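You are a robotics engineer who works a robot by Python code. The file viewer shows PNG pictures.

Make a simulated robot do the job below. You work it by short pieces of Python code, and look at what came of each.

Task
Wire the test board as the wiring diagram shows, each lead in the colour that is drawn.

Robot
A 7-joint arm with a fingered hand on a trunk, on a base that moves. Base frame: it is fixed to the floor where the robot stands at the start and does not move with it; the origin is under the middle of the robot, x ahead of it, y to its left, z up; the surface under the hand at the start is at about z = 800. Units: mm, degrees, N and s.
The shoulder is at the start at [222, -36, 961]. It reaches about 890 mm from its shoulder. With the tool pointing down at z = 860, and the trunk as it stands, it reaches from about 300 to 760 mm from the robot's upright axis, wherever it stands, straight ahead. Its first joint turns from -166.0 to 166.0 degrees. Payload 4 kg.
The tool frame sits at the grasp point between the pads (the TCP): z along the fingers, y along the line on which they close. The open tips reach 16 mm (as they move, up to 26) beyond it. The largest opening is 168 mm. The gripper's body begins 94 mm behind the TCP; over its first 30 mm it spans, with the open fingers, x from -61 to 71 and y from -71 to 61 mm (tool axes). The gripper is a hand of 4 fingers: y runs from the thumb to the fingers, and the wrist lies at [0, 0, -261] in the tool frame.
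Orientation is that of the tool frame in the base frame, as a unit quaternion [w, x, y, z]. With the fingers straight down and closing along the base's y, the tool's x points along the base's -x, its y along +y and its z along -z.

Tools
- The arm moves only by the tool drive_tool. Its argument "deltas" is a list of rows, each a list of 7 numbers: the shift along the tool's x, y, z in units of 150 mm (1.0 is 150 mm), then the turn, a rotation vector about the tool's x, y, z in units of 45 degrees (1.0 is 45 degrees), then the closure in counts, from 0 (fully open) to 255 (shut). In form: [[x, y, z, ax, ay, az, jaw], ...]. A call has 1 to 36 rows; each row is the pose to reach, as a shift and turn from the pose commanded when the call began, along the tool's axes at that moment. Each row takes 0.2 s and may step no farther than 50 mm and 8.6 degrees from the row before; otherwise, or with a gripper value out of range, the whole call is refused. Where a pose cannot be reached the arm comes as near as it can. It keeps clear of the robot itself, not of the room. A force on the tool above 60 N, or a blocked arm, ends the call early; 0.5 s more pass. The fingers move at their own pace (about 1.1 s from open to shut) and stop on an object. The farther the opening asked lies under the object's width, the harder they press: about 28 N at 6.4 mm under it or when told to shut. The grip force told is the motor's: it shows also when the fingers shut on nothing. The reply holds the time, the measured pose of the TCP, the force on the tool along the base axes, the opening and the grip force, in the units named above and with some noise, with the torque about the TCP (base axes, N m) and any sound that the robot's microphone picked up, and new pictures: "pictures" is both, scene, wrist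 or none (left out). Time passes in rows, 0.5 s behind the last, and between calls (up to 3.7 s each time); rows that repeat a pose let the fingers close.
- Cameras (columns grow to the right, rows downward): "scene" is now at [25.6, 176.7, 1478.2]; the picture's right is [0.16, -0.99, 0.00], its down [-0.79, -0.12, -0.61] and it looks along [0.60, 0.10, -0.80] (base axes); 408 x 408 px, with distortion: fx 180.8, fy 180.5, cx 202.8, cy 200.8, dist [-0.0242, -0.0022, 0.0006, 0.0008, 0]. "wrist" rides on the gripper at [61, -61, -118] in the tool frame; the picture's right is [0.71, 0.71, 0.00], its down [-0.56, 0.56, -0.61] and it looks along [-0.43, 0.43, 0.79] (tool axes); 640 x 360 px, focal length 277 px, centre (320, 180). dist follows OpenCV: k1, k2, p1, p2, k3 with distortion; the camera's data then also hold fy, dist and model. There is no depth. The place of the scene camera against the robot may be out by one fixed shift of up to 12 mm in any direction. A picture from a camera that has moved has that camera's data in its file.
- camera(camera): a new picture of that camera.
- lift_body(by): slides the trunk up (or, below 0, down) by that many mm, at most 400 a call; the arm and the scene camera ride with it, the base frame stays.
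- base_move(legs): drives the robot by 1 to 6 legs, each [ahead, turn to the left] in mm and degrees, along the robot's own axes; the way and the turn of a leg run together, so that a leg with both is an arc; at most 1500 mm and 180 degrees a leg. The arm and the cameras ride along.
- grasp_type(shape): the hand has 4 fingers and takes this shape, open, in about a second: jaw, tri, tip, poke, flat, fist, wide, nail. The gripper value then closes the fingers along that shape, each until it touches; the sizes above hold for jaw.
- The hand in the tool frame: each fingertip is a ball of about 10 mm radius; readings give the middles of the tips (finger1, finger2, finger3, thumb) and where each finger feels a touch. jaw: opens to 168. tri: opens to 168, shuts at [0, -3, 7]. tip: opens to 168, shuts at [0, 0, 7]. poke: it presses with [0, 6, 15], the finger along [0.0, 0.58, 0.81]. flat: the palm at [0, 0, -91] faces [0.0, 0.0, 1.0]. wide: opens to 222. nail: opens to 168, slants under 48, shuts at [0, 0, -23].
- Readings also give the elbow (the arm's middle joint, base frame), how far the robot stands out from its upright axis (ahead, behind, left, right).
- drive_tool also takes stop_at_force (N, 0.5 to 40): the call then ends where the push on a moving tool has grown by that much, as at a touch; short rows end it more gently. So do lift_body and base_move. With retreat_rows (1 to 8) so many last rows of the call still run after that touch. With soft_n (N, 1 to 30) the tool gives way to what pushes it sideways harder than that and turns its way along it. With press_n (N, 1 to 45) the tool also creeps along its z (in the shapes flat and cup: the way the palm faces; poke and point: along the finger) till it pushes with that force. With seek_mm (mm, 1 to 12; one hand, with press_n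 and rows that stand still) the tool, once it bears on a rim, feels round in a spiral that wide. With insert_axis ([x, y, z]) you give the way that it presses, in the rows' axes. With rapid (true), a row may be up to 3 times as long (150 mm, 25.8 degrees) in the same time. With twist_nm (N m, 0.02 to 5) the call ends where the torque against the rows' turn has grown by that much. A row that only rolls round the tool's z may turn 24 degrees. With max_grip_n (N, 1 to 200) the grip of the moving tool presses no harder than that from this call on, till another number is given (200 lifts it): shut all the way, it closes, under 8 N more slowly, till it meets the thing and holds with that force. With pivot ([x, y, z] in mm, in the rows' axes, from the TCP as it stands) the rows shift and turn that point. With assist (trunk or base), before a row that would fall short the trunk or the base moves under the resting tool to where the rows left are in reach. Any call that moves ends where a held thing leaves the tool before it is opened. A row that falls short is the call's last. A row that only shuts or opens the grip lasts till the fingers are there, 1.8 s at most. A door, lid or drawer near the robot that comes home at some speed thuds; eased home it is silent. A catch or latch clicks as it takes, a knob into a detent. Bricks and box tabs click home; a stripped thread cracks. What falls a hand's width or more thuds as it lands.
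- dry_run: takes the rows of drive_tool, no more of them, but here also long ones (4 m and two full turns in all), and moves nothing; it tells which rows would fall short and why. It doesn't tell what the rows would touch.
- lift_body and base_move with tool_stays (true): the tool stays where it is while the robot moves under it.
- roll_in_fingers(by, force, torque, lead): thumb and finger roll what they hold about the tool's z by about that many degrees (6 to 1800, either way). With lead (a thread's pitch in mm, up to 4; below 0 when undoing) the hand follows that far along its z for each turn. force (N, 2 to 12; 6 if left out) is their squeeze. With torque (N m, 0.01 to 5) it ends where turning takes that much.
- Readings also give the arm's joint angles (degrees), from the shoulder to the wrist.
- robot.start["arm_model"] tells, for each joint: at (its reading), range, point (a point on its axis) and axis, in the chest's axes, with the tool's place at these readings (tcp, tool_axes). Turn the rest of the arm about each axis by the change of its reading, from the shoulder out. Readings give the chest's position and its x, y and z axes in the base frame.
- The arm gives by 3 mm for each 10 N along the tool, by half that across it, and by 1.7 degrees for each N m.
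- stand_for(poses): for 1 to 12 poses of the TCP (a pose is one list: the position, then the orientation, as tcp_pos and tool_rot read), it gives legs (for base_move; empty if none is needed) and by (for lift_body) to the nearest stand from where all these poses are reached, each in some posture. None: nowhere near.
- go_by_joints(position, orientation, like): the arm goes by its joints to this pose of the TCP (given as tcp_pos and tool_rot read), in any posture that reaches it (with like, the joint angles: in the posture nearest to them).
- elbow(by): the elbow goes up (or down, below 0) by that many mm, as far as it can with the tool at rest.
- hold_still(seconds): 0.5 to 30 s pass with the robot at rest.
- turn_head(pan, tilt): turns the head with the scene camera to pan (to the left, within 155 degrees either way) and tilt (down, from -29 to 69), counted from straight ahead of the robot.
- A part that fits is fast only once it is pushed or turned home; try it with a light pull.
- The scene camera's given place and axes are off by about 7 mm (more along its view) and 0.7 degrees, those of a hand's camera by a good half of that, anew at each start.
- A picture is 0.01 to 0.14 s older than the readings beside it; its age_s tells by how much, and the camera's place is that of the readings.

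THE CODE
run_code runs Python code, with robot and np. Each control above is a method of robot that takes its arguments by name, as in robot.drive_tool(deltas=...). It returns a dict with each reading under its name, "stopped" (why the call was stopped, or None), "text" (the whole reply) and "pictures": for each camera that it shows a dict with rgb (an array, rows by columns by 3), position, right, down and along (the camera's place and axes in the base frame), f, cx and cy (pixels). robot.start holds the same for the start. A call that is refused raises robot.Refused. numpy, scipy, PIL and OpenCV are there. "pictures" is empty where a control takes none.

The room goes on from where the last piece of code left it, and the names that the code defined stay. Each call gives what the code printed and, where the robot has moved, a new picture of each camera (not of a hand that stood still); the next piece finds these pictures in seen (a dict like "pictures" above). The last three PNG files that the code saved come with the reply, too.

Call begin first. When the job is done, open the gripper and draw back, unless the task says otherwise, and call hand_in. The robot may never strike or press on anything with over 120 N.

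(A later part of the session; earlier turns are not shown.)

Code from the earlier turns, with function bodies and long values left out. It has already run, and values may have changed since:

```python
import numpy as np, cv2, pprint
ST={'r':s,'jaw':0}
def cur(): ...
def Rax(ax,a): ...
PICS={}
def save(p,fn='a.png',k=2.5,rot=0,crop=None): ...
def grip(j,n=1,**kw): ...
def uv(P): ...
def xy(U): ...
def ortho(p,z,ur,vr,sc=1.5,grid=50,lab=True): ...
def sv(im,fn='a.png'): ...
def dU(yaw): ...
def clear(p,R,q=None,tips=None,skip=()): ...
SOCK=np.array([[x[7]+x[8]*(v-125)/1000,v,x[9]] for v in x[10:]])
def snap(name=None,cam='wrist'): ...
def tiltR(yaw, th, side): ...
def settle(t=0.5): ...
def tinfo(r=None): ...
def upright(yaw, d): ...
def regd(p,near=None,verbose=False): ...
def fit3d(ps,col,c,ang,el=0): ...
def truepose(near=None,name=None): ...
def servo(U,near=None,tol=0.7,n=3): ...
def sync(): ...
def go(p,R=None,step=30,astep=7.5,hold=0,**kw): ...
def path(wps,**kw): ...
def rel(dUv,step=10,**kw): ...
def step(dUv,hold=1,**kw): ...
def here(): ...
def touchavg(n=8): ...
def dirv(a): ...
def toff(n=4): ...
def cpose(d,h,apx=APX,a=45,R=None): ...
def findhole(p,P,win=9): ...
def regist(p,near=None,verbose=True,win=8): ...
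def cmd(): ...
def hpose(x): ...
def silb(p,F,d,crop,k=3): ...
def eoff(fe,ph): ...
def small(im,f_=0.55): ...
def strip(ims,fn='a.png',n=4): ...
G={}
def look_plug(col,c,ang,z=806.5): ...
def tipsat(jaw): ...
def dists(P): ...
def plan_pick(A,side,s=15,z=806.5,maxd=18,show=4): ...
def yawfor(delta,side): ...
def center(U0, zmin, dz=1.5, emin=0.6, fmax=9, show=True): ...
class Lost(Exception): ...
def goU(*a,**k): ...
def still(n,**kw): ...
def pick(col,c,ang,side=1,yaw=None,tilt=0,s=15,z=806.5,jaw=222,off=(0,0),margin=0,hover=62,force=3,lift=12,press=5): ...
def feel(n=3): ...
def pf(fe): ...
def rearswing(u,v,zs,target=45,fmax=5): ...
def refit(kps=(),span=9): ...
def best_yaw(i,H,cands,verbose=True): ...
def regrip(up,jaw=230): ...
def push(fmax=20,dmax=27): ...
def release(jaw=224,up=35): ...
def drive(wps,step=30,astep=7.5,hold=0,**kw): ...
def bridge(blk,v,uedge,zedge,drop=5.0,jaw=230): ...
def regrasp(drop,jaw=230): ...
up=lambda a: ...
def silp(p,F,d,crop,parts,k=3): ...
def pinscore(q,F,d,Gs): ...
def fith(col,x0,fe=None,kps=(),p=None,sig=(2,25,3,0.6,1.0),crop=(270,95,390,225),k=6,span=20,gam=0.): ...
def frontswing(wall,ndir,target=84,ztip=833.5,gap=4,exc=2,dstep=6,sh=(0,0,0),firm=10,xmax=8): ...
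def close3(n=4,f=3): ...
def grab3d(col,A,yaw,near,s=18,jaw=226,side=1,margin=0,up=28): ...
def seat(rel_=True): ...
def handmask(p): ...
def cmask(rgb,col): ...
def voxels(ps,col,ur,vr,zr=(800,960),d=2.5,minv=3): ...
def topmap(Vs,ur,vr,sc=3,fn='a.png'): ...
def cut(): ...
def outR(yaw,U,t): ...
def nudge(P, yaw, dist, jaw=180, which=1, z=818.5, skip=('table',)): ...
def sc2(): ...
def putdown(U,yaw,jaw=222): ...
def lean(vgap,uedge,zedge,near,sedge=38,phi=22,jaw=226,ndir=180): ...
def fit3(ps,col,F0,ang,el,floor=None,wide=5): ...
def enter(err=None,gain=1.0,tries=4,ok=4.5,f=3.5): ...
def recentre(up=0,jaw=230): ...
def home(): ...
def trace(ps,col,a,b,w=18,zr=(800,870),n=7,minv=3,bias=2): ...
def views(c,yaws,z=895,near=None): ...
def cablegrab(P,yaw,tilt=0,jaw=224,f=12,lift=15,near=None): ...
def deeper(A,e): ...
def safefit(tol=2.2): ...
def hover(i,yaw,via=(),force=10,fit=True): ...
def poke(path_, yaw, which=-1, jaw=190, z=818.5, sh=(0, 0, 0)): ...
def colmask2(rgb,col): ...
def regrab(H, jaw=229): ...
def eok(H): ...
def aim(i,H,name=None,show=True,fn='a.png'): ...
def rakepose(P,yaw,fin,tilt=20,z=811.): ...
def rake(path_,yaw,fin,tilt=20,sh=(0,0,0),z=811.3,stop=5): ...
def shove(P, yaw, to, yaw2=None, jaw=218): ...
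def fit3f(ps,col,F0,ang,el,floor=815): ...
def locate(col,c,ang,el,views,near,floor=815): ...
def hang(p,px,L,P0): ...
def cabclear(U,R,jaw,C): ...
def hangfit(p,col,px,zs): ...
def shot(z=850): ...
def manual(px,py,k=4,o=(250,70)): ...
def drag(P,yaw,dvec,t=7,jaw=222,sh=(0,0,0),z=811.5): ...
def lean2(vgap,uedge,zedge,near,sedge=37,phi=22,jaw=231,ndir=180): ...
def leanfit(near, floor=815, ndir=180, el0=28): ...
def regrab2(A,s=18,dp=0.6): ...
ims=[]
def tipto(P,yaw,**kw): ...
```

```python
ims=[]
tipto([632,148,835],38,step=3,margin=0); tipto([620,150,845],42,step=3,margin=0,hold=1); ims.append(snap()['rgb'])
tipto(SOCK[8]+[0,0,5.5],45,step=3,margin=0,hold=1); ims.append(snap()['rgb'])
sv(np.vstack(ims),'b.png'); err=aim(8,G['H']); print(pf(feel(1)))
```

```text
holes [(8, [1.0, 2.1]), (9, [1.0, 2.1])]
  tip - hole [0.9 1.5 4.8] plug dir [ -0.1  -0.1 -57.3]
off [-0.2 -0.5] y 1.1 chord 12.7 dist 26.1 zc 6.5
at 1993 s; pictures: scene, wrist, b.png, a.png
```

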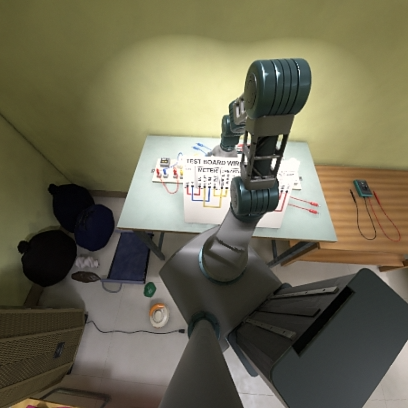

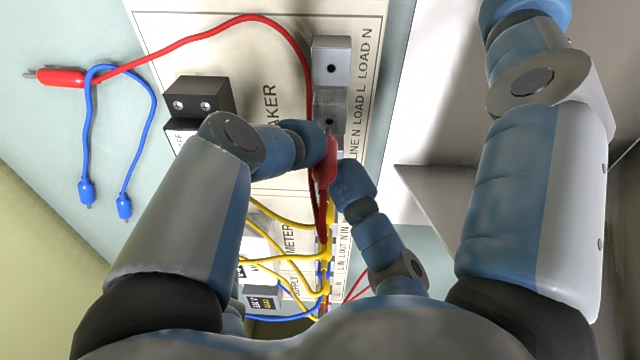

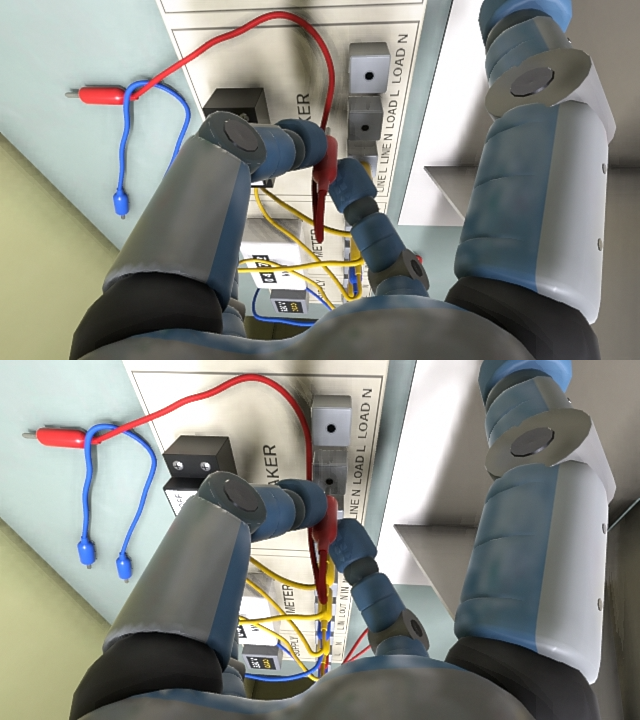

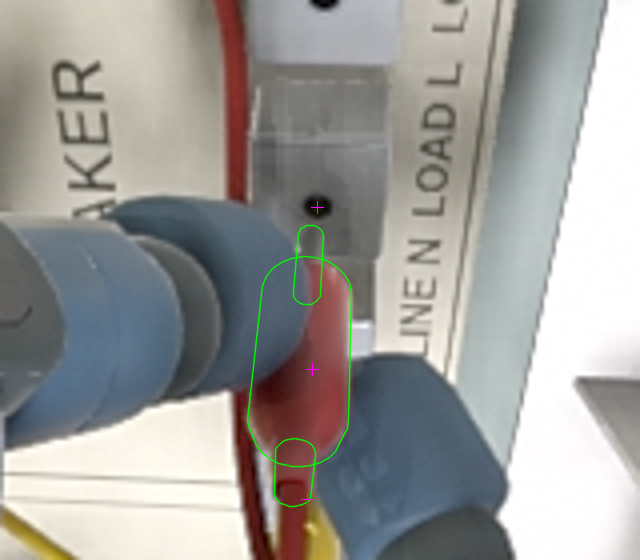

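```python
print(best_yaw(8,G['H'],[45],False), ST['r']['fingertips'])
d=enter(tries=3)
if d>=4.5: print(home())
```

```text
[(45, (8.3, 'plugs', 'f1'), -123, np.float64(0.0))] [[97.2, -0.1, 5.1], [0.4, 14.1, 6.7], [-97.4, 0.1, 5.0], [-0.1, -12.0, 6.2]]
STOPPED stopped in row 19: the force on the tool changed by as much as was ask
  depth 6.6 F [-0.3  0.5 -0.1] off [ 0.5 -1. ] y 1.1 chord 11.8 dist 26.1 zc 6.5
  holes [(9, [-0.2, -0.9])]
  tip - hole [ 0.7 -0.7 -6.6] plug dir [ -0.1   0.1 -57.3]
  push (cmd depth, depth, Fz, Fside) [(8.6, 7.1, 2.7, 0.8), (10.6, 9.2, 2.5, 1.1), (12.6, 10.4, 3.3, 1.1), (14.6, 11.8, 6.2, 0.8), (16.6, 13.8, 8.9, 1.4), (18.6, 15.1, 8.7, 1.8), (20.6, 17.5, 7.7, 1.6), (22.6, 18.2, 13.1, 2.5), (24.6, 18.5, 16.4, 1.4), (26.6, 18.9, 21.5, 2.4)]
  touch [None, [1.1, 8.0, 5.7], None, [0.2, -3.8, 5.5]]
t 2013.4 U [599.1 152.8 893.7] yaw 44.7 zaxis [  3.1   5.7 -56.9] F [ 0.2 -0.2 -0.1] gap 35.7 gf 0.1 J [64.4, -35.1, 5.7, 138.2, -5.9, 31.9, -121.7] trunk 1.0 [(10.8, 'plugs', 'f1'), (37.2, 'socks', 'f3')]
True
at 2013 s; pictures: scene, wrist, a.png, b.png
```

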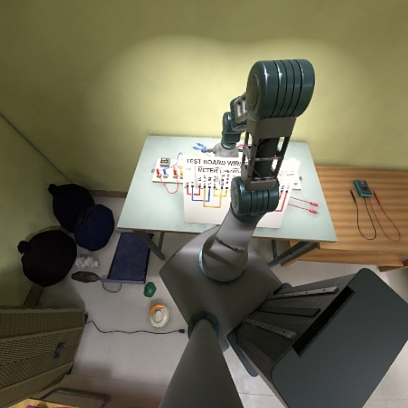

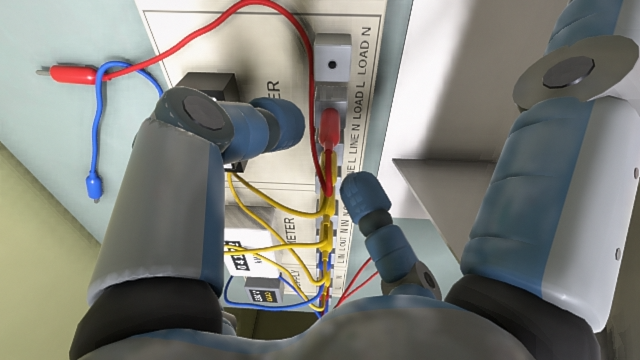

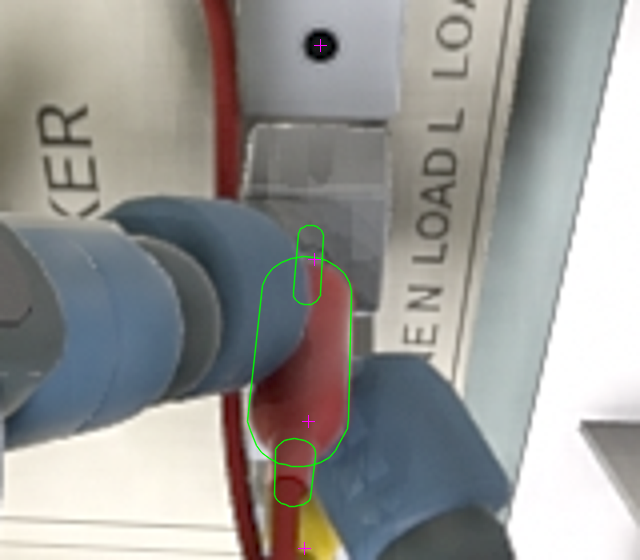

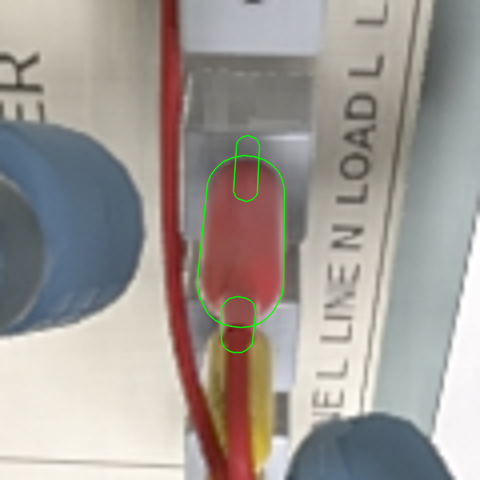

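```python
def rise(z=985,thr=0.9):
    while here()[0][2]<z-1:
        r=rel([0,0,min(18,z-here()[0][2])],step=6,hold=4); F=uv(r['mean force'])
        if np.linalg.norm(F)>thr:
            F=uv(settle(1)['mean force'])
            if np.linalg.norm(F)>thr: print('  HOOKED? at',here()[0],F); return False
    return True
ok=rise(975); print(ok); im0=snap()['rgb']
if ok:
    grip(165,max_grip_n=200); ps=[]
    for U,y in [([720,120,950],45),([740,120,930],0),([745,130,930],-45),([750,130,930],-100),([745,120,930],-150)]:
        goU(U,y,step=25,hold=1,margin=4); ps.append(regd(snap(),10))
    sv(np.vstack([np.hstack([im0,ps[0]['rgb']]),np.hstack([ps[1]['rgb'],ps[2]['rgb']]),np.hstack([ps[3]['rgb'],ps[4]['rgb']])]),'b.png')
    V=voxels(ps,'r',(580,880),(40,240),zr=(800,930),d=2.0,minv=3); Vb=voxels(ps,'b',(720,900),(100,380),zr=(800,830),d=2.0,minv=2)
    topmap([(V,(255,0,0)),(Vb,(0,0,255))],(570,900),(0,380),sc=3,fn='a.png')
```

```text
True
at 2031 s; pictures: scene, wrist, b.png, a.png
```

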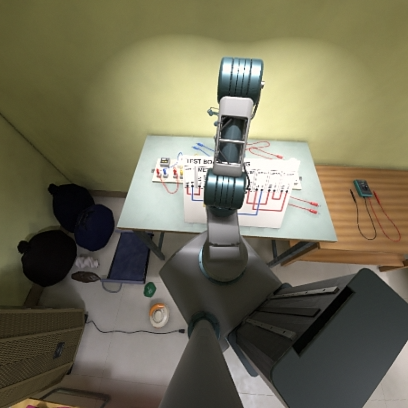

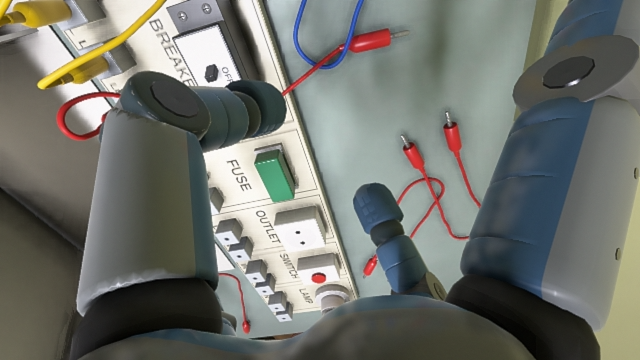

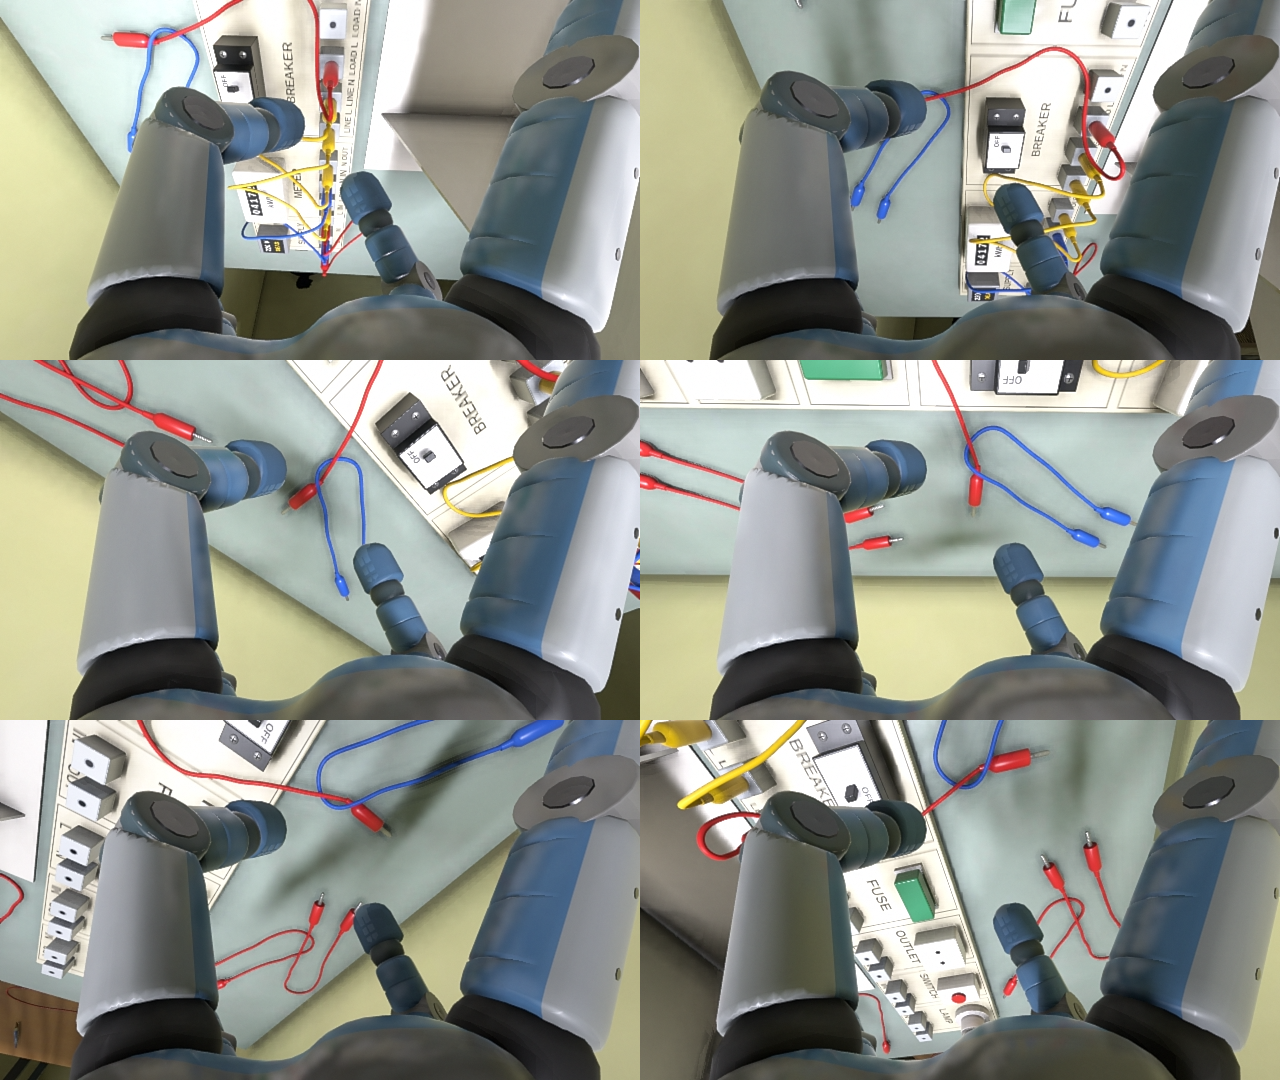

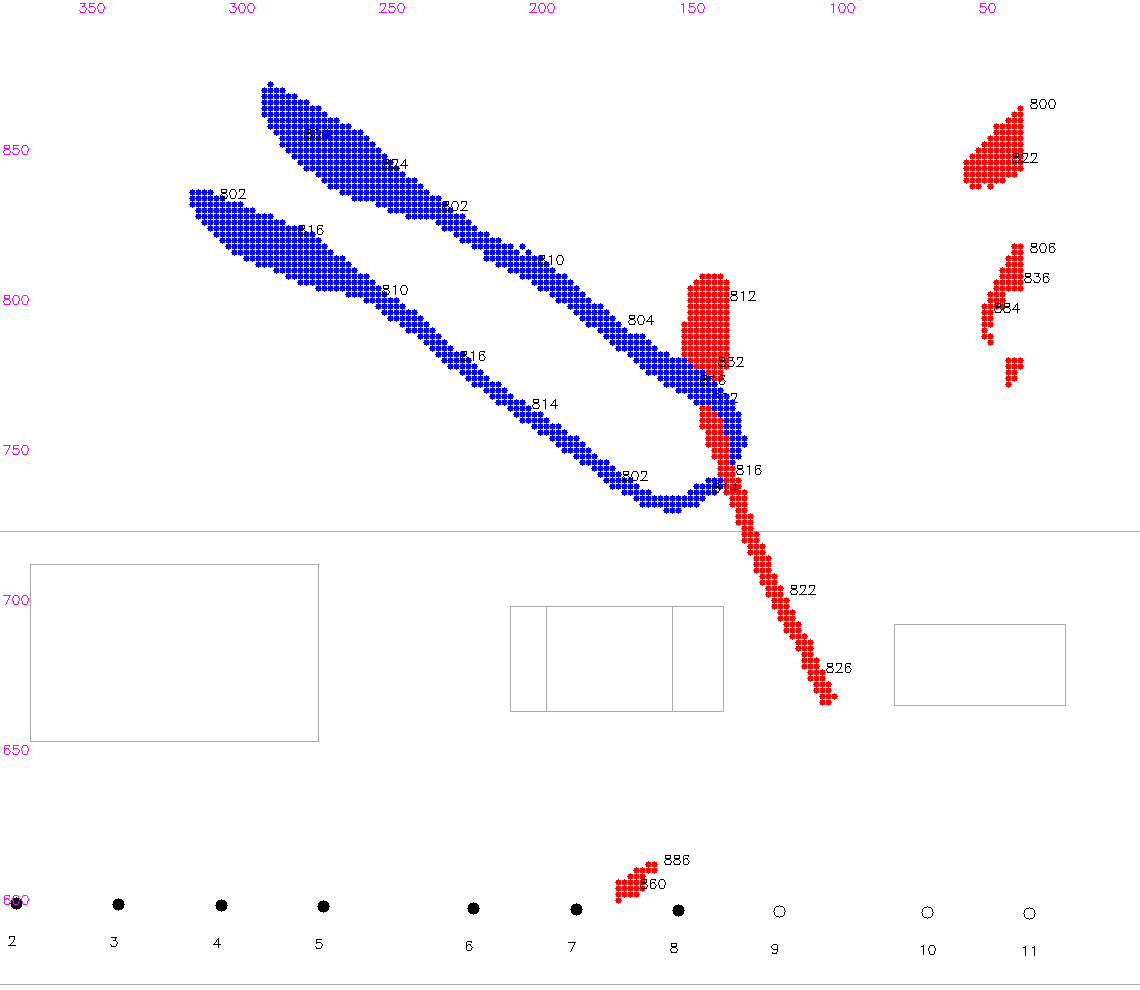

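```python
ps=[]
for U,y in [([700,110,915],-150),([690,100,915],-100),([680,105,915],-45),([670,100,915],0),([665,100,915],50)]:
    goU(U,y,step=25,hold=1,margin=4); ps.append(regd(snap(),10)); print(ps[-1].get('off'))
C=trace(ps,'r',(630,95),(760,143),w=14,zr=(800,850),n=14,minv=3)
sv(np.vstack([np.hstack([ps[0]['rgb'],ps[1]['rgb']]),np.hstack([ps[2]['rgb'],ps[3]['rgb']])]),'b.png')
```

```text
[-0.4 -0.9  0. ]
[0.9 0.7 0. ]
None
[0.6 0.4 0. ]
[-1.4  2.3  0. ]
   [629.8  96.  821.2] [1.2 1.5 4. ] 115
   [642.2  93.5 821.2] [1.  1.  3.4] 76
   [652.2  96.  822.5] [0.9 1.2 3.4] 73
   [662.2 101.  823.8] [0.6 1.3 3.6] 71
   [671.  107.2 823.1] [0.9 1.1 3.5] 70
   [681.  111.  822.5] [0.9 1.  3.7] 68
   [691.  114.8 821.2] [0.8 1.3 5.7] 106
   [699.8 121.  821.2] [0.9 1.4 5.8] 132
   [709.8 124.8 821.2] [0.9 1.1 5.6] 121
   [719.8 128.5 820. ] [1.  1.1 5.6] 129
   [729.8 132.2 818.8] [1.  1.3 5.4] 131
   [739.8 136.  816.2] [0.9 1.3 5.2] 105
   [749.8 139.8 812.5] [0.9 1.3 5. ] 115
   [759.8 143.5 810. ] [1.  1.3 5.5] 129
at 2039 s; pictures: scene, wrist, b.png
```

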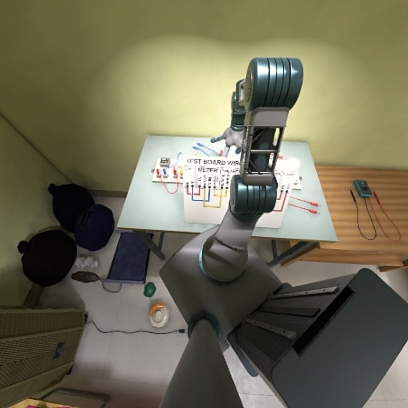

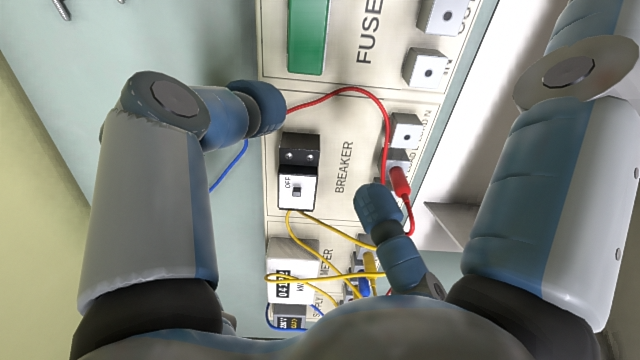

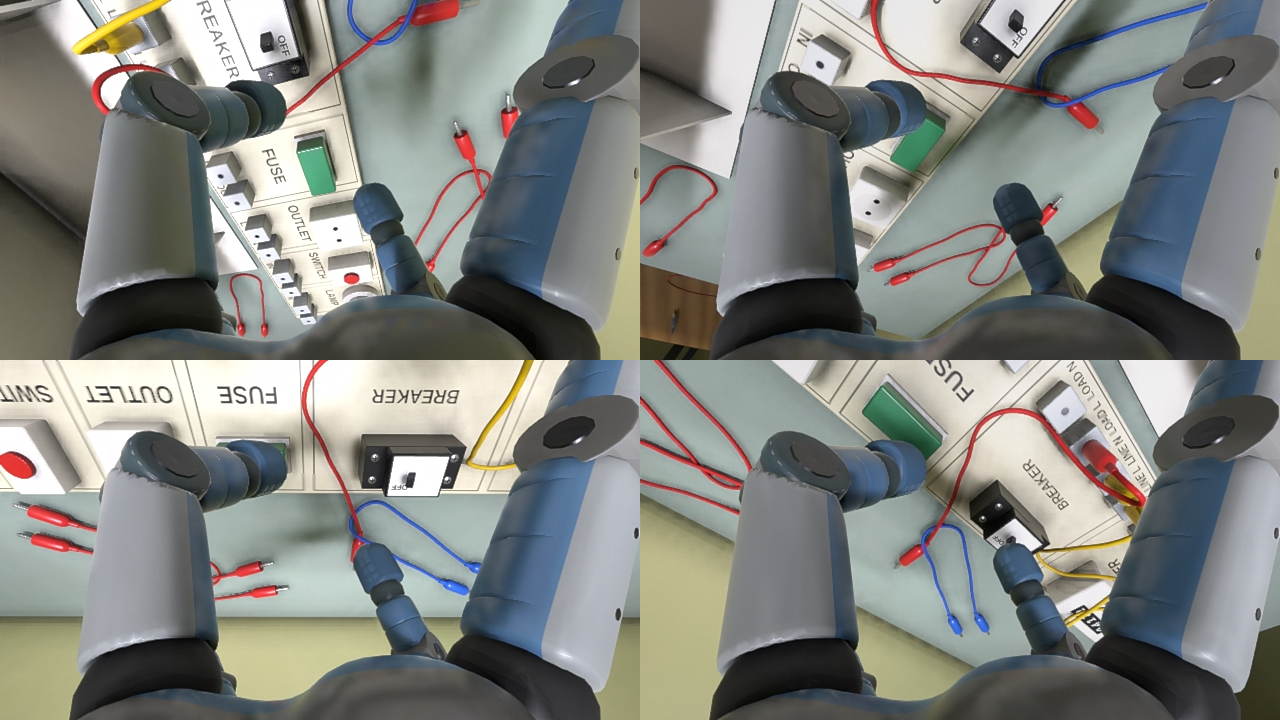

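```python
def lowgrab(P,yaw,floor,near,jaw=232,f=10,press=6,lift=15,tilt=0):
    R=tiltR(yaw,tilt,1); U=np.array([P[0],P[1],floor+11.])-uv(R@np.array([0,0,6.9])); sk=('board',) if floor>810 else ('table',)
    print('  clear',clear(xy(U),R,tips=tipsat(jaw),skip=sk)[:2],clear(xy(U),R,tips=[[97,0,5],[0,9,8],[-97,0,5],[0,-9,8]],skip=sk)[:2])
    goU(U+[0,0,70],R,step=20,margin=4); grip(jaw,max_grip_n=200); goU(U+[0,0,28],R,hold=1,margin=2)
    t,_,p=truepose(near); sh=(here()[0]-t)*[1,1,0]; print('  shift',sh)
    goU(U+sh+[0,0,6],R,margin=0,step=8); r=rel([0,0,-10],step=1.2,stop_at_force=2.5); print('  down at',uv(cur()[0]),r.get('touch')); im0=cut()
    if uv(cur()[0])[2]>U[2]+3.5: save(snap(),'a.png',k=2); raise RuntimeError('stopped high')
    for i in range(3):
        r=step([0,0,-1.3],hold=2)
        if r['mean force'][2]>press-1.5: break
    for i in range(3): grip(255,n=3,max_grip_n=f)
    tinfo(); im1=cut(); rel([0,0,lift],step=3,hold=1); tinfo(); strip([im0,im1,cut()])
lowgrab((650,95.5),10,815,10)
```

```text
clear [(0.8, 'fuse', 'f3'), (11.9, 'brktop', 'f1')] [(2.1, 'fuse', 'f3'), (13.4, 'breaker', 'f1')]
  shift [-0.2 -1.8  0. ]
STOPPED stopped in row 7: the force on the tool changed by as much as was aske
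  down at [650.3  94.2 833.9] [None, [0.5, 16.6, 17.0], None, None]
  gap 0.0 gf 9.4 tips [0.3, 7.5, 5.9] [-0.2, -7.3, 5.1] idle [96.6, 0.7, 4.6] touch None meanF [0.23, -0.13, 5.3]
  gap 0.0 gf 9.6 tips [0.3, 7.5, 5.9] [-0.2, -7.3, 5.1] idle [96.6, 0.7, 4.6] touch None meanF None
at 2053 s; pictures: scene, wrist, a.png
```

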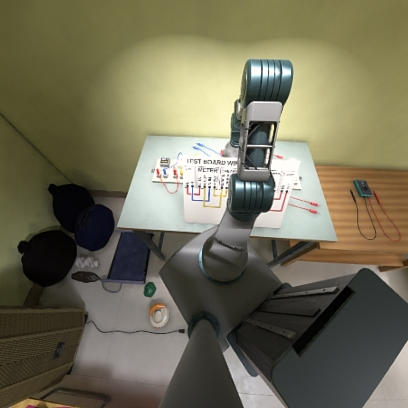

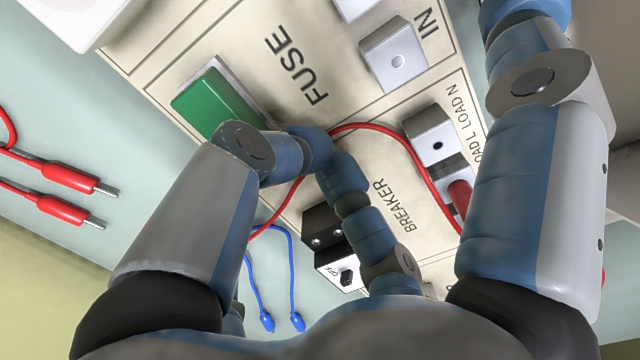

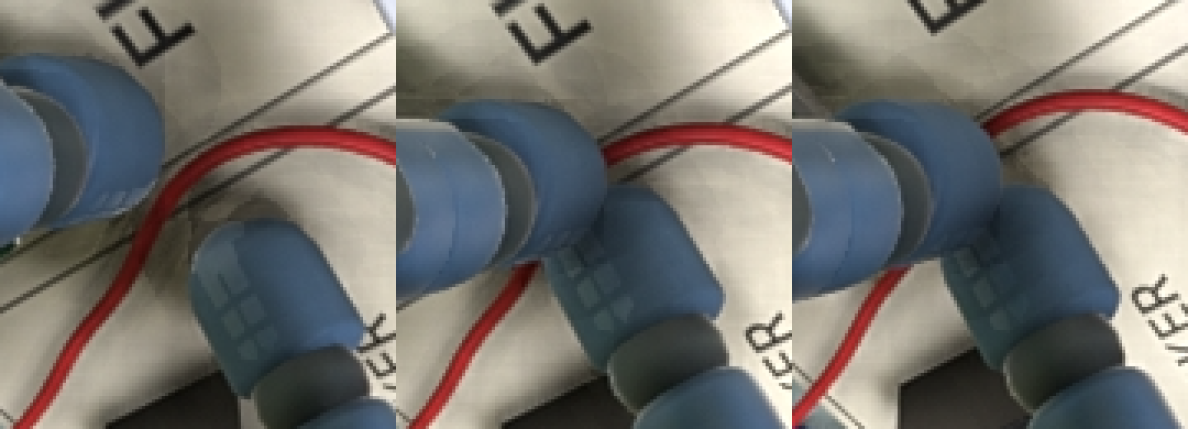

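```python
rel([0,0,45],step=10); 
for j in (238,232):
    grip(200,max_grip_n=200); grip(j,n=2); print(j,ST['r']['fingertips'])
tp=ST['r']['fingertips']
for P in ([737,135,815.],[740,136,814]):
  for yaw in (-10,0,10,-170,-180,-190):
    for tilt in (0,3,6):
        R=tiltR(yaw,-tilt if abs(yaw)<90 else tilt,1); U=np.array(P)-uv(R@np.array([0,0,7.]))
        print(P,yaw,tilt,clear(xy(U),R,tips=tp,skip=('table',))[:2],'|',clear(xy(U),R,tips=[[97,0,5],[0,9,8],[-97,0,5],[0,-9,8]])[:2])
```

```text
238 [[118.6, -0.5, -8.5], [-0.4, 5.9, 1.7], [-119.2, 0.4, -8.2], [0.0, -12.3, 3.2]]
232 [[123.7, 0.1, -12.9], [0.5, 16.1, 6.6], [-124.3, -0.2, -13.8], [-0.1, -17.4, 6.5]]
[737, 135, 815.0] -10 0 [(-2.6, 'socks', 'f0'), (1.1, 'board', 'f3')] | [(-8.0, 'board', 'f0'), (0.3, 'brktop', 'f0')]
[737, 135, 815.0] -10 3 [(-1.4, 'socks', 'f0'), (1.1, 'board', 'f3')] | [(-2.9, 'board', 'f0'), (-1.6, 'brktop', 'f0')]
[737, 135, 815.0] -10 6 [(1.1, 'board', 'f3'), (2.1, 'socks', 'f0')] | [(-3.2, 'table', 'f2'), (-2.2, 'brktop', 'f0')]
[737, 135, 815.0] 0 0 [(-3.1, 'socks', 'f0'), (3.5, 'board', 'f1')] | [(-8.0, 'board', 'f0'), (4.0, 'table', 'f1')]
[737, 135, 815.0] 0 3 [(-2.0, 'socks', 'f0'), (3.5, 'board', 'f1')] | [(-2.9, 'board', 'f0'), (1.9, 'table', 'f2')]
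[737, 135, 815.0] 0 6 [(1.5, 'socks', 'f0'), (3.6, 'board', 'f1')] | [(-3.2, 'table', 'f2'), (2.1, 'board', 'f0')]
[737, 135, 815.0] 10 0 [(-2.3, 'socks', 'f0'), (0.7, 'board', 'f1')] | [(-8.0, 'board', 'f0'), (4.0, 'table', 'f1')]
[737, 135, 815.0] 10 3 [(-1.1, 'socks', 'f0'), (0.7, 'board', 'f1')] | [(-2.9, 'board', 'f0'), (1.9, 'table', 'f2')]
[737, 135, 815.0] 10 6 [(0.8, 'board', 'f1'), (2.4, 'socks', 'f0')] | [(-3.2, 'table', 'f2'), (2.1, 'board', 'f0')]
[737, 135, 815.0] -170 0 [(-3.0, 'socks', 'f2'), (0.9, 'board', 'f3')] | [(-8.0, 'board', 'f2'), (4.0, 'table', 'f1')]
[737, 135, 815.0] -170 3 [(-1.6, 'socks', 'f2'), (0.9, 'board', 'f3')] | [(-2.9, 'board', 'f2'), (1.9, 'table', 'f0')]
[737, 135, 815.0] -170 6 [(0.9, 'board', 'f3'), (2.5, 'socks', 'f2')] | [(-3.2, 'table', 'f0'), (2.1, 'board', 'f2')]
[737, 135, 815.0] -180 0 [(-3.5, 'socks', 'f2'), (3.9, 'board', 'f3')] | [(-8.0, 'board', 'f2'), (4.0, 'table', 'f1')]
[737, 135, 815.0] -180 3 [(-2.4, 'socks', 'f2'), (3.9, 'board', 'f3')] | [(-2.9, 'board', 'f2'), (1.9, 'table', 'f0')]
[737, 135, 815.0] -180 6 [(1.8, 'socks', 'f2'), (4.0, 'board', 'f3')] | [(-3.2, 'table', 'f0'), (2.1, 'board', 'f2')]
[737, 135, 815.0] -190 0 [(-3.2, 'socks', 'f2'), (1.7, 'board', 'f1')] | [(-8.0, 'board', 'f2'), (0.3, 'brktop', 'f2')]
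[737, 135, 815.0] -190 3 [(-1.9, 'socks', 'f2'), (1.7, 'board', 'f1')] | [(-2.9, 'board', 'f2'), (-1.6, 'brktop', 'f2')]
[737, 135, 815.0] -190 6 [(1.7, 'board', 'f1'), (2.3, 'socks', 'f2')] | [(-3.2, 'table', 'f0'), (-2.2, 'brktop', 'f2')]
[740, 136, 814] -10 0 [(0.4, 'socks', 'f0'), (4.1, 'board', 'f3')] | [(-9.0, 'board', 'f0'), (-2.8, 'brktop', 'f0')]
[740, 136, 814] -10 3 [(1.5, 'socks', 'f0'), (4.1, 'board', 'f3')] | [(-4.5, 'brktop', 'f0'), (-3.9, 'board', 'f0')]
[740, 136, 814] -10 6 [(4.1, 'board', 'f3'), (4.3, 'socks', 'f0')] | [(-4.7, 'brktop', 'f0'), (-4.2, 'table', 'f2')]
[740, 136, 814] 0 0 [(-0.0, 'socks', 'f0'), (6.5, 'board', 'f1')] | [(-9.0, 'board', 'f0'), (3.0, 'table', 'f1')]
[740, 136, 814] 0 3 [(1.1, 'socks', 'f0'), (6.5, 'board', 'f1')] | [(-3.9, 'board', 'f0'), (0.9, 'table', 'f2')]
[740, 136, 814] 0 6 [(3.7, 'socks', 'f0'), (6.5, 'board', 'f1')] | [(-4.2, 'table', 'f2'), (1.1, 'board', 'f0')]
[740, 136, 814] 10 0 [(0.7, 'socks', 'f0'), (3.7, 'board', 'f1')] | [(-9.0, 'board', 'f0'), (3.0, 'table', 'f1')]
[740, 136, 814] 10 3 [(1.8, 'socks', 'f0'), (3.7, 'board', 'f1')] | [(-3.9, 'board', 'f0'), (0.9, 'table', 'f2')]
[740, 136, 814] 10 6 [(3.8, 'board', 'f1'), (4.5, 'socks', 'f0')] | [(-4.2, 'table', 'f2'), (1.1, 'board', 'f0')]
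[740, 136, 814] -170 0 [(0.0, 'socks', 'f2'), (3.9, 'board', 'f3')] | [(-9.0, 'board', 'f2'), (3.0, 'table', 'f1')]
[740, 136, 814] -170 3 [(1.3, 'socks', 'f2'), (3.9, 'board', 'f3')] | [(-3.9, 'board', 'f2'), (0.9, 'table', 'f0')]
[740, 136, 814] -170 6 [(3.9, 'board', 'f3'), (4.5, 'socks', 'f2')] | [(-4.2, 'table', 'f0'), (1.1, 'board', 'f2')]
[740, 136, 814] -180 0 [(-0.5, 'socks', 'f2'), (6.9, 'board', 'f3')] | [(-9.0, 'board', 'f2'), (3.0, 'table', 'f1')]
[740, 136, 814] -180 3 [(0.6, 'socks', 'f2'), (6.9, 'board', 'f3')] | [(-3.9, 'board', 'f2'), (0.9, 'table', 'f0')]
[740, 136, 814] -180 6 [(3.8, 'socks', 'f2'), (7.0, 'board', 'f3')] | [(-4.2, 'table', 'f0'), (1.1, 'board', 'f2')]
[740, 136, 814] -190 0 [(-0.2, 'socks', 'f2'), (4.7, 'board', 'f1')] | [(-9.0, 'board', 'f2'), (-2.8, 'brktop', 'f2')]
[740, 136, 814] -190 3 [(1.0, 'socks', 'f2'), (4.7, 'board', 'f1')] | [(-4.5, 'brktop', 'f2'), (-3.9, 'board', 'f2')]
[740, 136, 814] -190 6 [(4.3, 'socks', 'f2'), (4.7, 'board', 'f1')] | [(-4.7, 'brktop', 'f2'), (-4.2, 'table', 'f0')]
at 2059 s; pictures: scene, wrist
```

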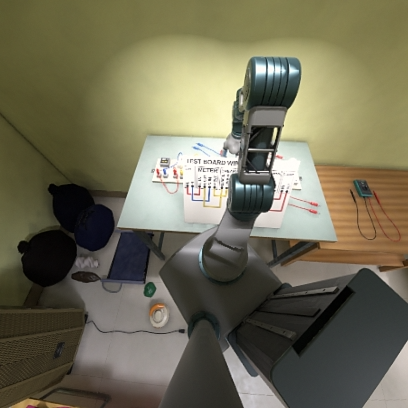

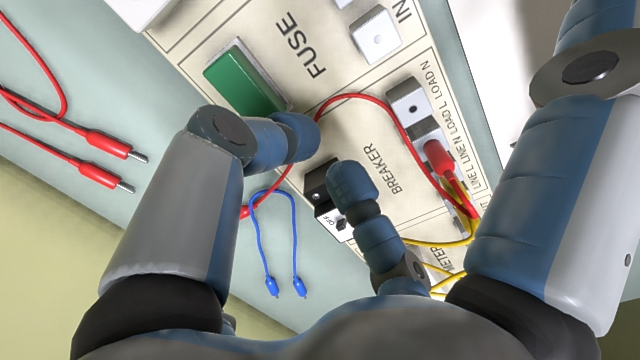

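```python
grip(200,max_grip_n=200); goU([700,120,950],10,margin=4); goU([765,230,950],-115,step=30,margin=4); goU([812,275,880],-115,step=20,hold=1,margin=2)
B1=look_plug('b',(855,275),58); B0=look_plug('b',(822,295),65)
sv(ortho(PICS['lp'],803,(720,915),(100,360),sc=4),'a.png'); sv(np.hstack([B1['im'],B0['im']]),'b.png')
```

```text
plug F [856.5 278.8 806.5] ang 63.3 fill 0.87 cmd-cam [-0.9 -0.7  0.8]
  plug F [826.6 302.6 806.5] ang 67.7 fill 0.9 cmd-cam [-0.9 -0.7  0.8]
at 2066 s; pictures: scene, wrist, a.png, b.png
```

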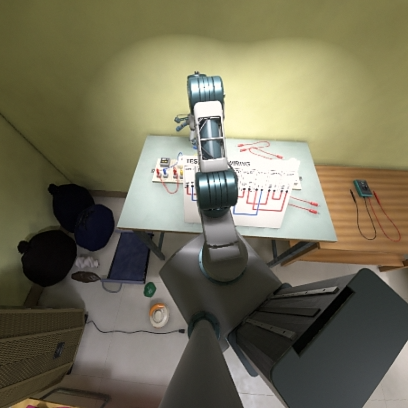

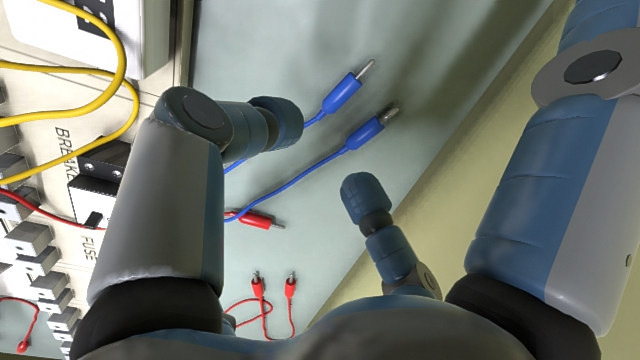

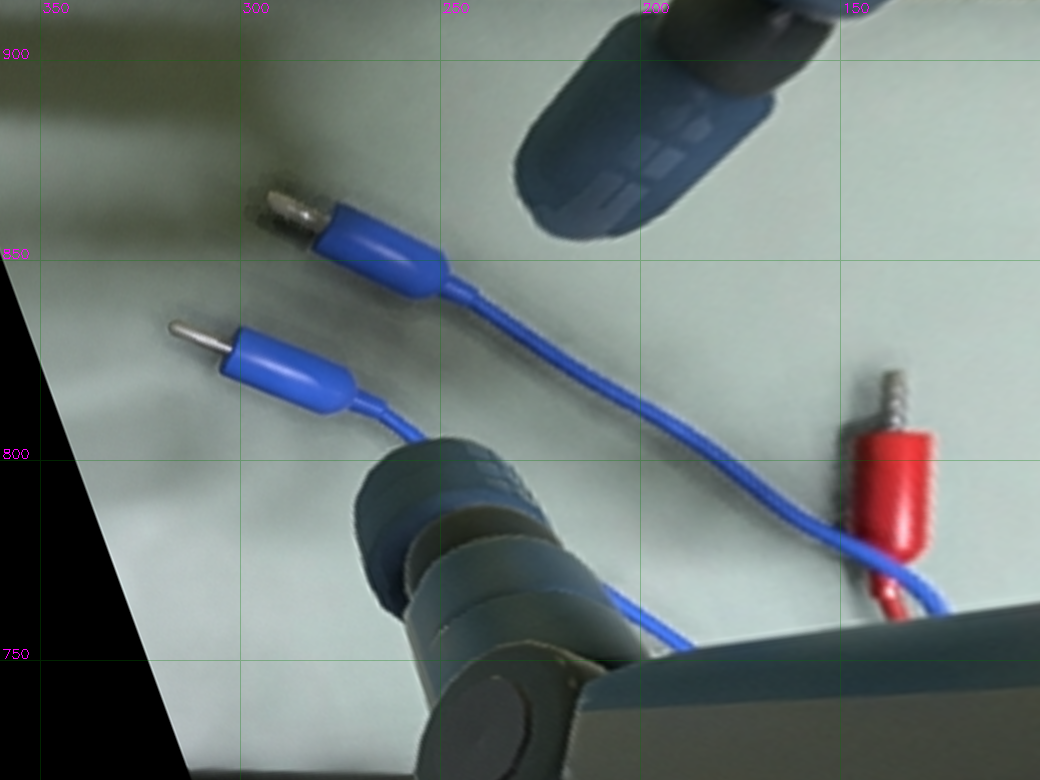

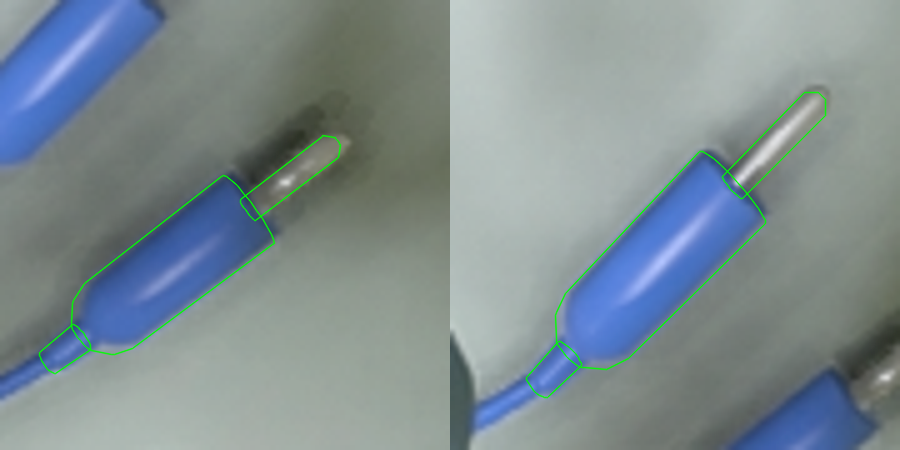

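```python
def drag(P,yaw,dvec,t=7,jaw=222,sh=(0,0,0),z=811.5,back=(-25,0)):
    R=dU(yaw); sg=np.sign(uv(R[:,1])[0]); R=R@Rax([1,0,0],-sg*t); r_=9.3+(255-jaw)*0.33
    tips=[uv(R@np.array([0,s_*r_,7.])) for s_ in (1,-1)]; zl=min(a[2] for a in tips); c=uv(R@np.array([0,0,7.]))
    U=np.array([P[0]-c[0],P[1]-c[1],z-zl])+sh
    print('  zaxis',uv(R[:,2]*57.3),'clear',clear(xy(U),R,tips=tipsat(jaw),skip=('table',))[:2])
    grip(jaw,max_grip_n=200); goU(U+[back[0],back[1],55],R,margin=3,step=15); goU(U+[0,0,22],R,margin=2,step=10,hold=1); im0=cut(); goU(U+[0,0,5],R,margin=0,step=6)
    r=rel([0,0,-9],step=1.2,stop_at_force=1.8); print('  down',uv(cur()[0])[2]-U[2],r.get('touch')); im1=cut()
    rel([0,0,1.5])
    for d in np.atleast_2d(dvec): d=np.r_[d,0.]; r=rel(d,step=3,stop_at_force=5)
    im2=cut(); rel(-4*d/np.linalg.norm(d)); rel([0,0,35],step=10); strip([im0,im1,im2,cut()])
drag(B1['F']-17*B1['d'],-113,[-33,14],t=6,jaw=224,sh=B1['shift'])
goU([815,272,875],-110,hold=1,margin=2); B1=look_plug('b',(823,275),72); B0=look_plug('b',(790,298),76); sv(ortho(PICS['lp'],803,(720,915),(100,360),sc=4),'b.png')
```

```text
zaxis [  5.5  -2.3 -57. ] clear [(10.7, 'wall', 'f1'), (66.9, 'board', 'f2')]
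STOPPED stopped in row 8: the force on the tool changed by as much as was aske
  down -1.6030941551952083 [None, None, None, [1.0, -20.8, 18.3]]
  plug F [830.  290.7 806.5] ang 65.9 fill 0.87 cmd-cam [ 1.7 -0.2  0.5]
  plug F [793.2 316.6 806.5] ang 66.3 fill 0.89 cmd-cam [ 1.7 -0.2  0.5]
at 2079 s; pictures: scene, wrist, a.png, b.png
```

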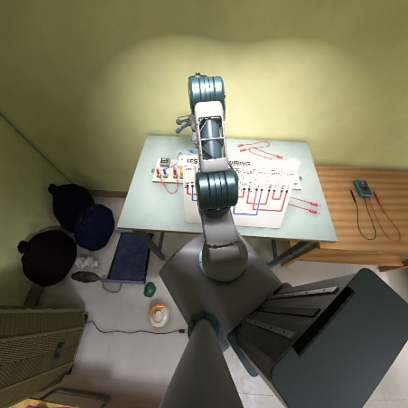

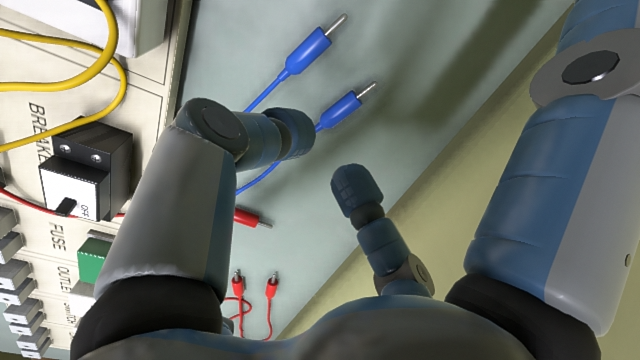

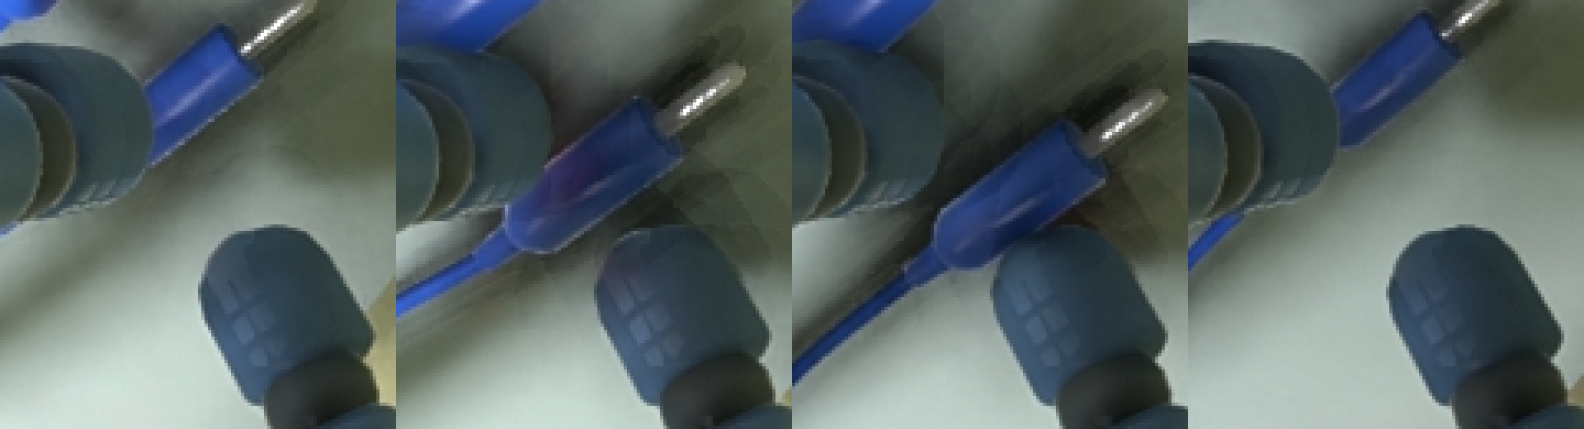

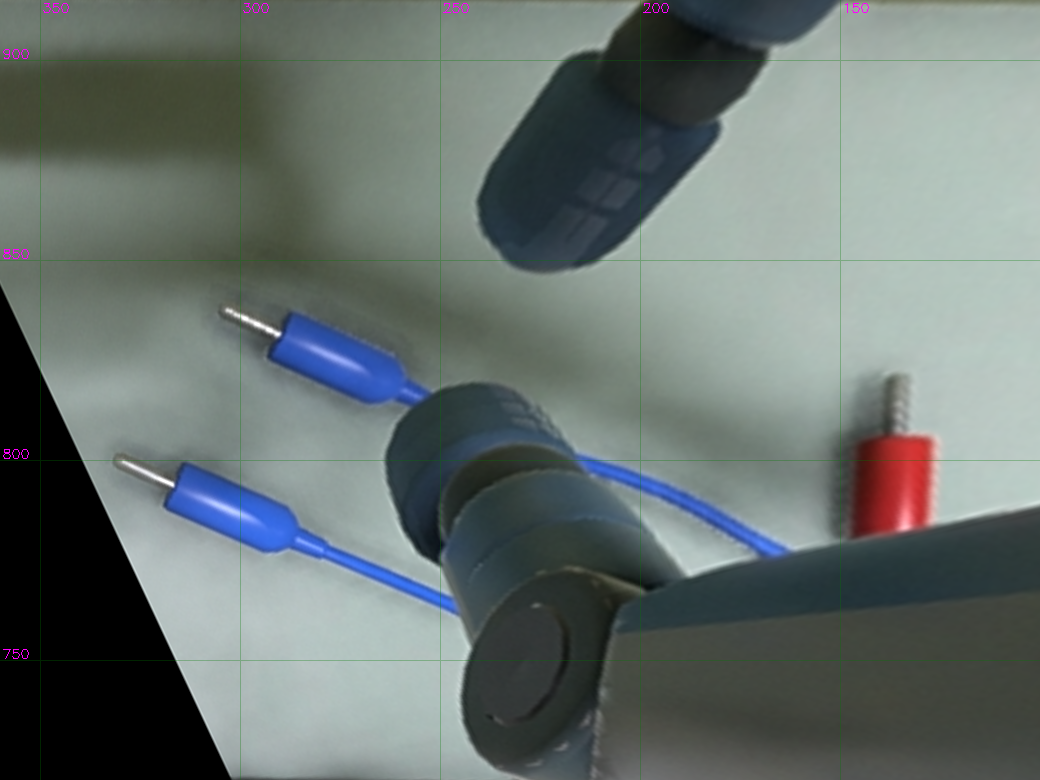

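```python
goU([770,270,950],-110,margin=4); goU([765,270,955],66,step=30,margin=4)
H=pick('b',(824,277),66,side=-1,s=15,jaw=223,press=6); print(G['fe']['off'])
```

```text
plug F [829.3 292.8 806.5] ang 67.0 fill 0.86 cmd-cam [-0.8 -0.2  0.6]
  clear [(26.6, 'wall', 'wrist'), (44.3, 'board', 'f0'), (47.6, 'meter', 'f1')]
STOPPED stopped in row 8: the force on the tool changed by as much as was aske
  down at [823.2 278.1 818.3] [None, [3.1, 19.5, 18.7], None, None]
  press [-0.4  0.5  2.2] [None, [1.7, 21.2, 17.6], None, None]
  press [-0.2  0.2  5.5] [None, [2.2, 20.9, 18.0], None, [2.3, -19.7, 18.4]]
  gap 8.6 gf 3.1 tips [-0.5, 14.4, 5.7] [-0.3, -11.8, 5.7] idle [116.2, -0.2, -5.7] touch [None, [0.7, 8.9, 11.8], None, [0.8, -9.2, 12.3]] meanF [-0.2, -0.18, 5.57]
  gap 8.7 gf 3.5 tips [-0.5, 14.4, 5.7] [-0.2, -13.2, 6.8] idle [116.2, -0.2, -5.7] touch [None, [-0.3, 7.5, 9.4], None, [0.2, -4.7, 9.8]] meanF [0.04, -0.13, -0.27]
  held [ 15.8 181.3   0.5   1.4  -3.1] off [0.1 2.3] chord 11.75
[0.1 2.3]
at 2100 s; pictures: scene, wrist, a.png
```

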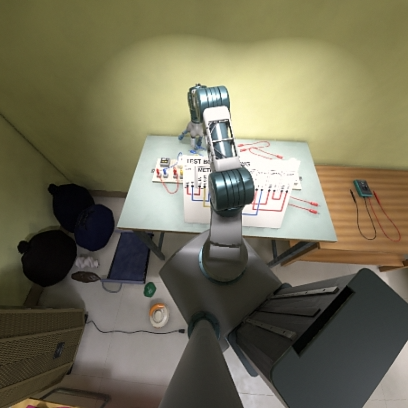

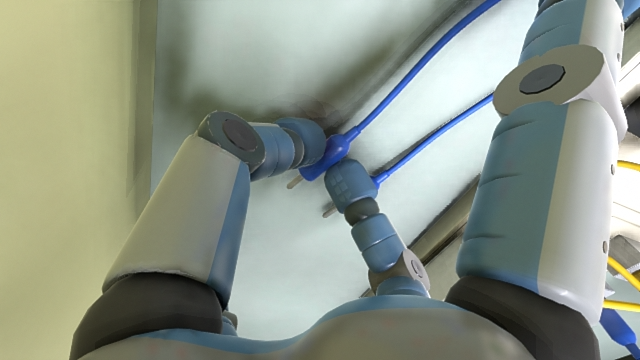

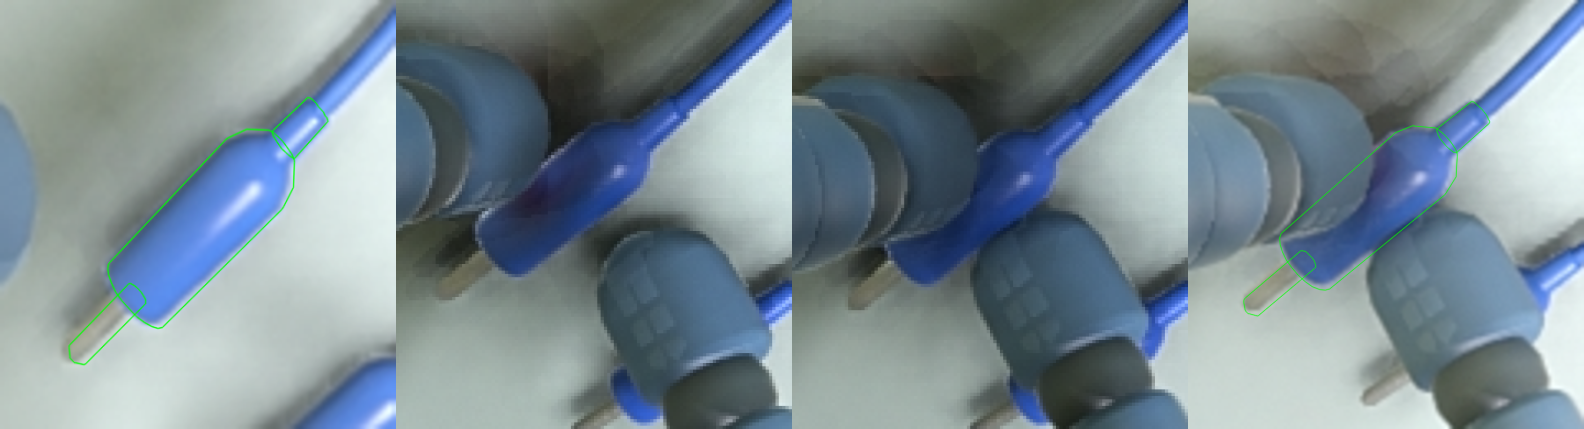

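```python
def carry(wps,step=8,lim=4.4):
    ims=[]
    for U,y in wps:
        r=goU(U,y,step=step,astep=3.5,hold=1,margin=4); fe=feel(1); print(U,y,uv(r['force']),pf(fe)); ims.append(snap()['rgb'])
        if fe is None or fe['off'][1]>lim: print('STOP'); break
    while len(ims)%2: ims.append(ims[0]*0)
    sv(np.vstack([np.hstack(ims[i:i+2]) for i in range(0,len(ims),2)][-3:]),'a.png')
carry([([805,250,880],60),([783,190,925],25),([783,125,930],-15),([783,60,905],-60),([772,5,865],-85)])
save(snap(cam='scene'),'b.png',k=8,crop=(160,120,290,190))
```

```text
[805, 250, 880] 60 [-0.4  1.7  0.1] off [-0.3  2. ] y 1.0 chord 12.9 dist 27.6 zc 6.2
[783, 190, 925] 25 [ 0.1 -0.  -0.1] off [-0.1  2.4] y 0.6 chord 12.3 dist 27.6 zc 6.2
[783, 125, 930] -15 [ 0.6 -0.5  0.1] off [-0.3  2.3] y 0.3 chord 11.6 dist 27.4 zc 6.8
[783, 60, 905] -60 [-0.4 -0.7  0. ] off [0.1 1.6] y 0.4 chord 11.6 dist 26.5 zc 5.8
[772, 5, 865] -85 [-0.7 -0.5  0.1] off [0.1 2.4] y -0.3 chord 11.8 dist 26.5 zc 5.8
at 2112 s; pictures: scene, wrist, a.png, b.png
```

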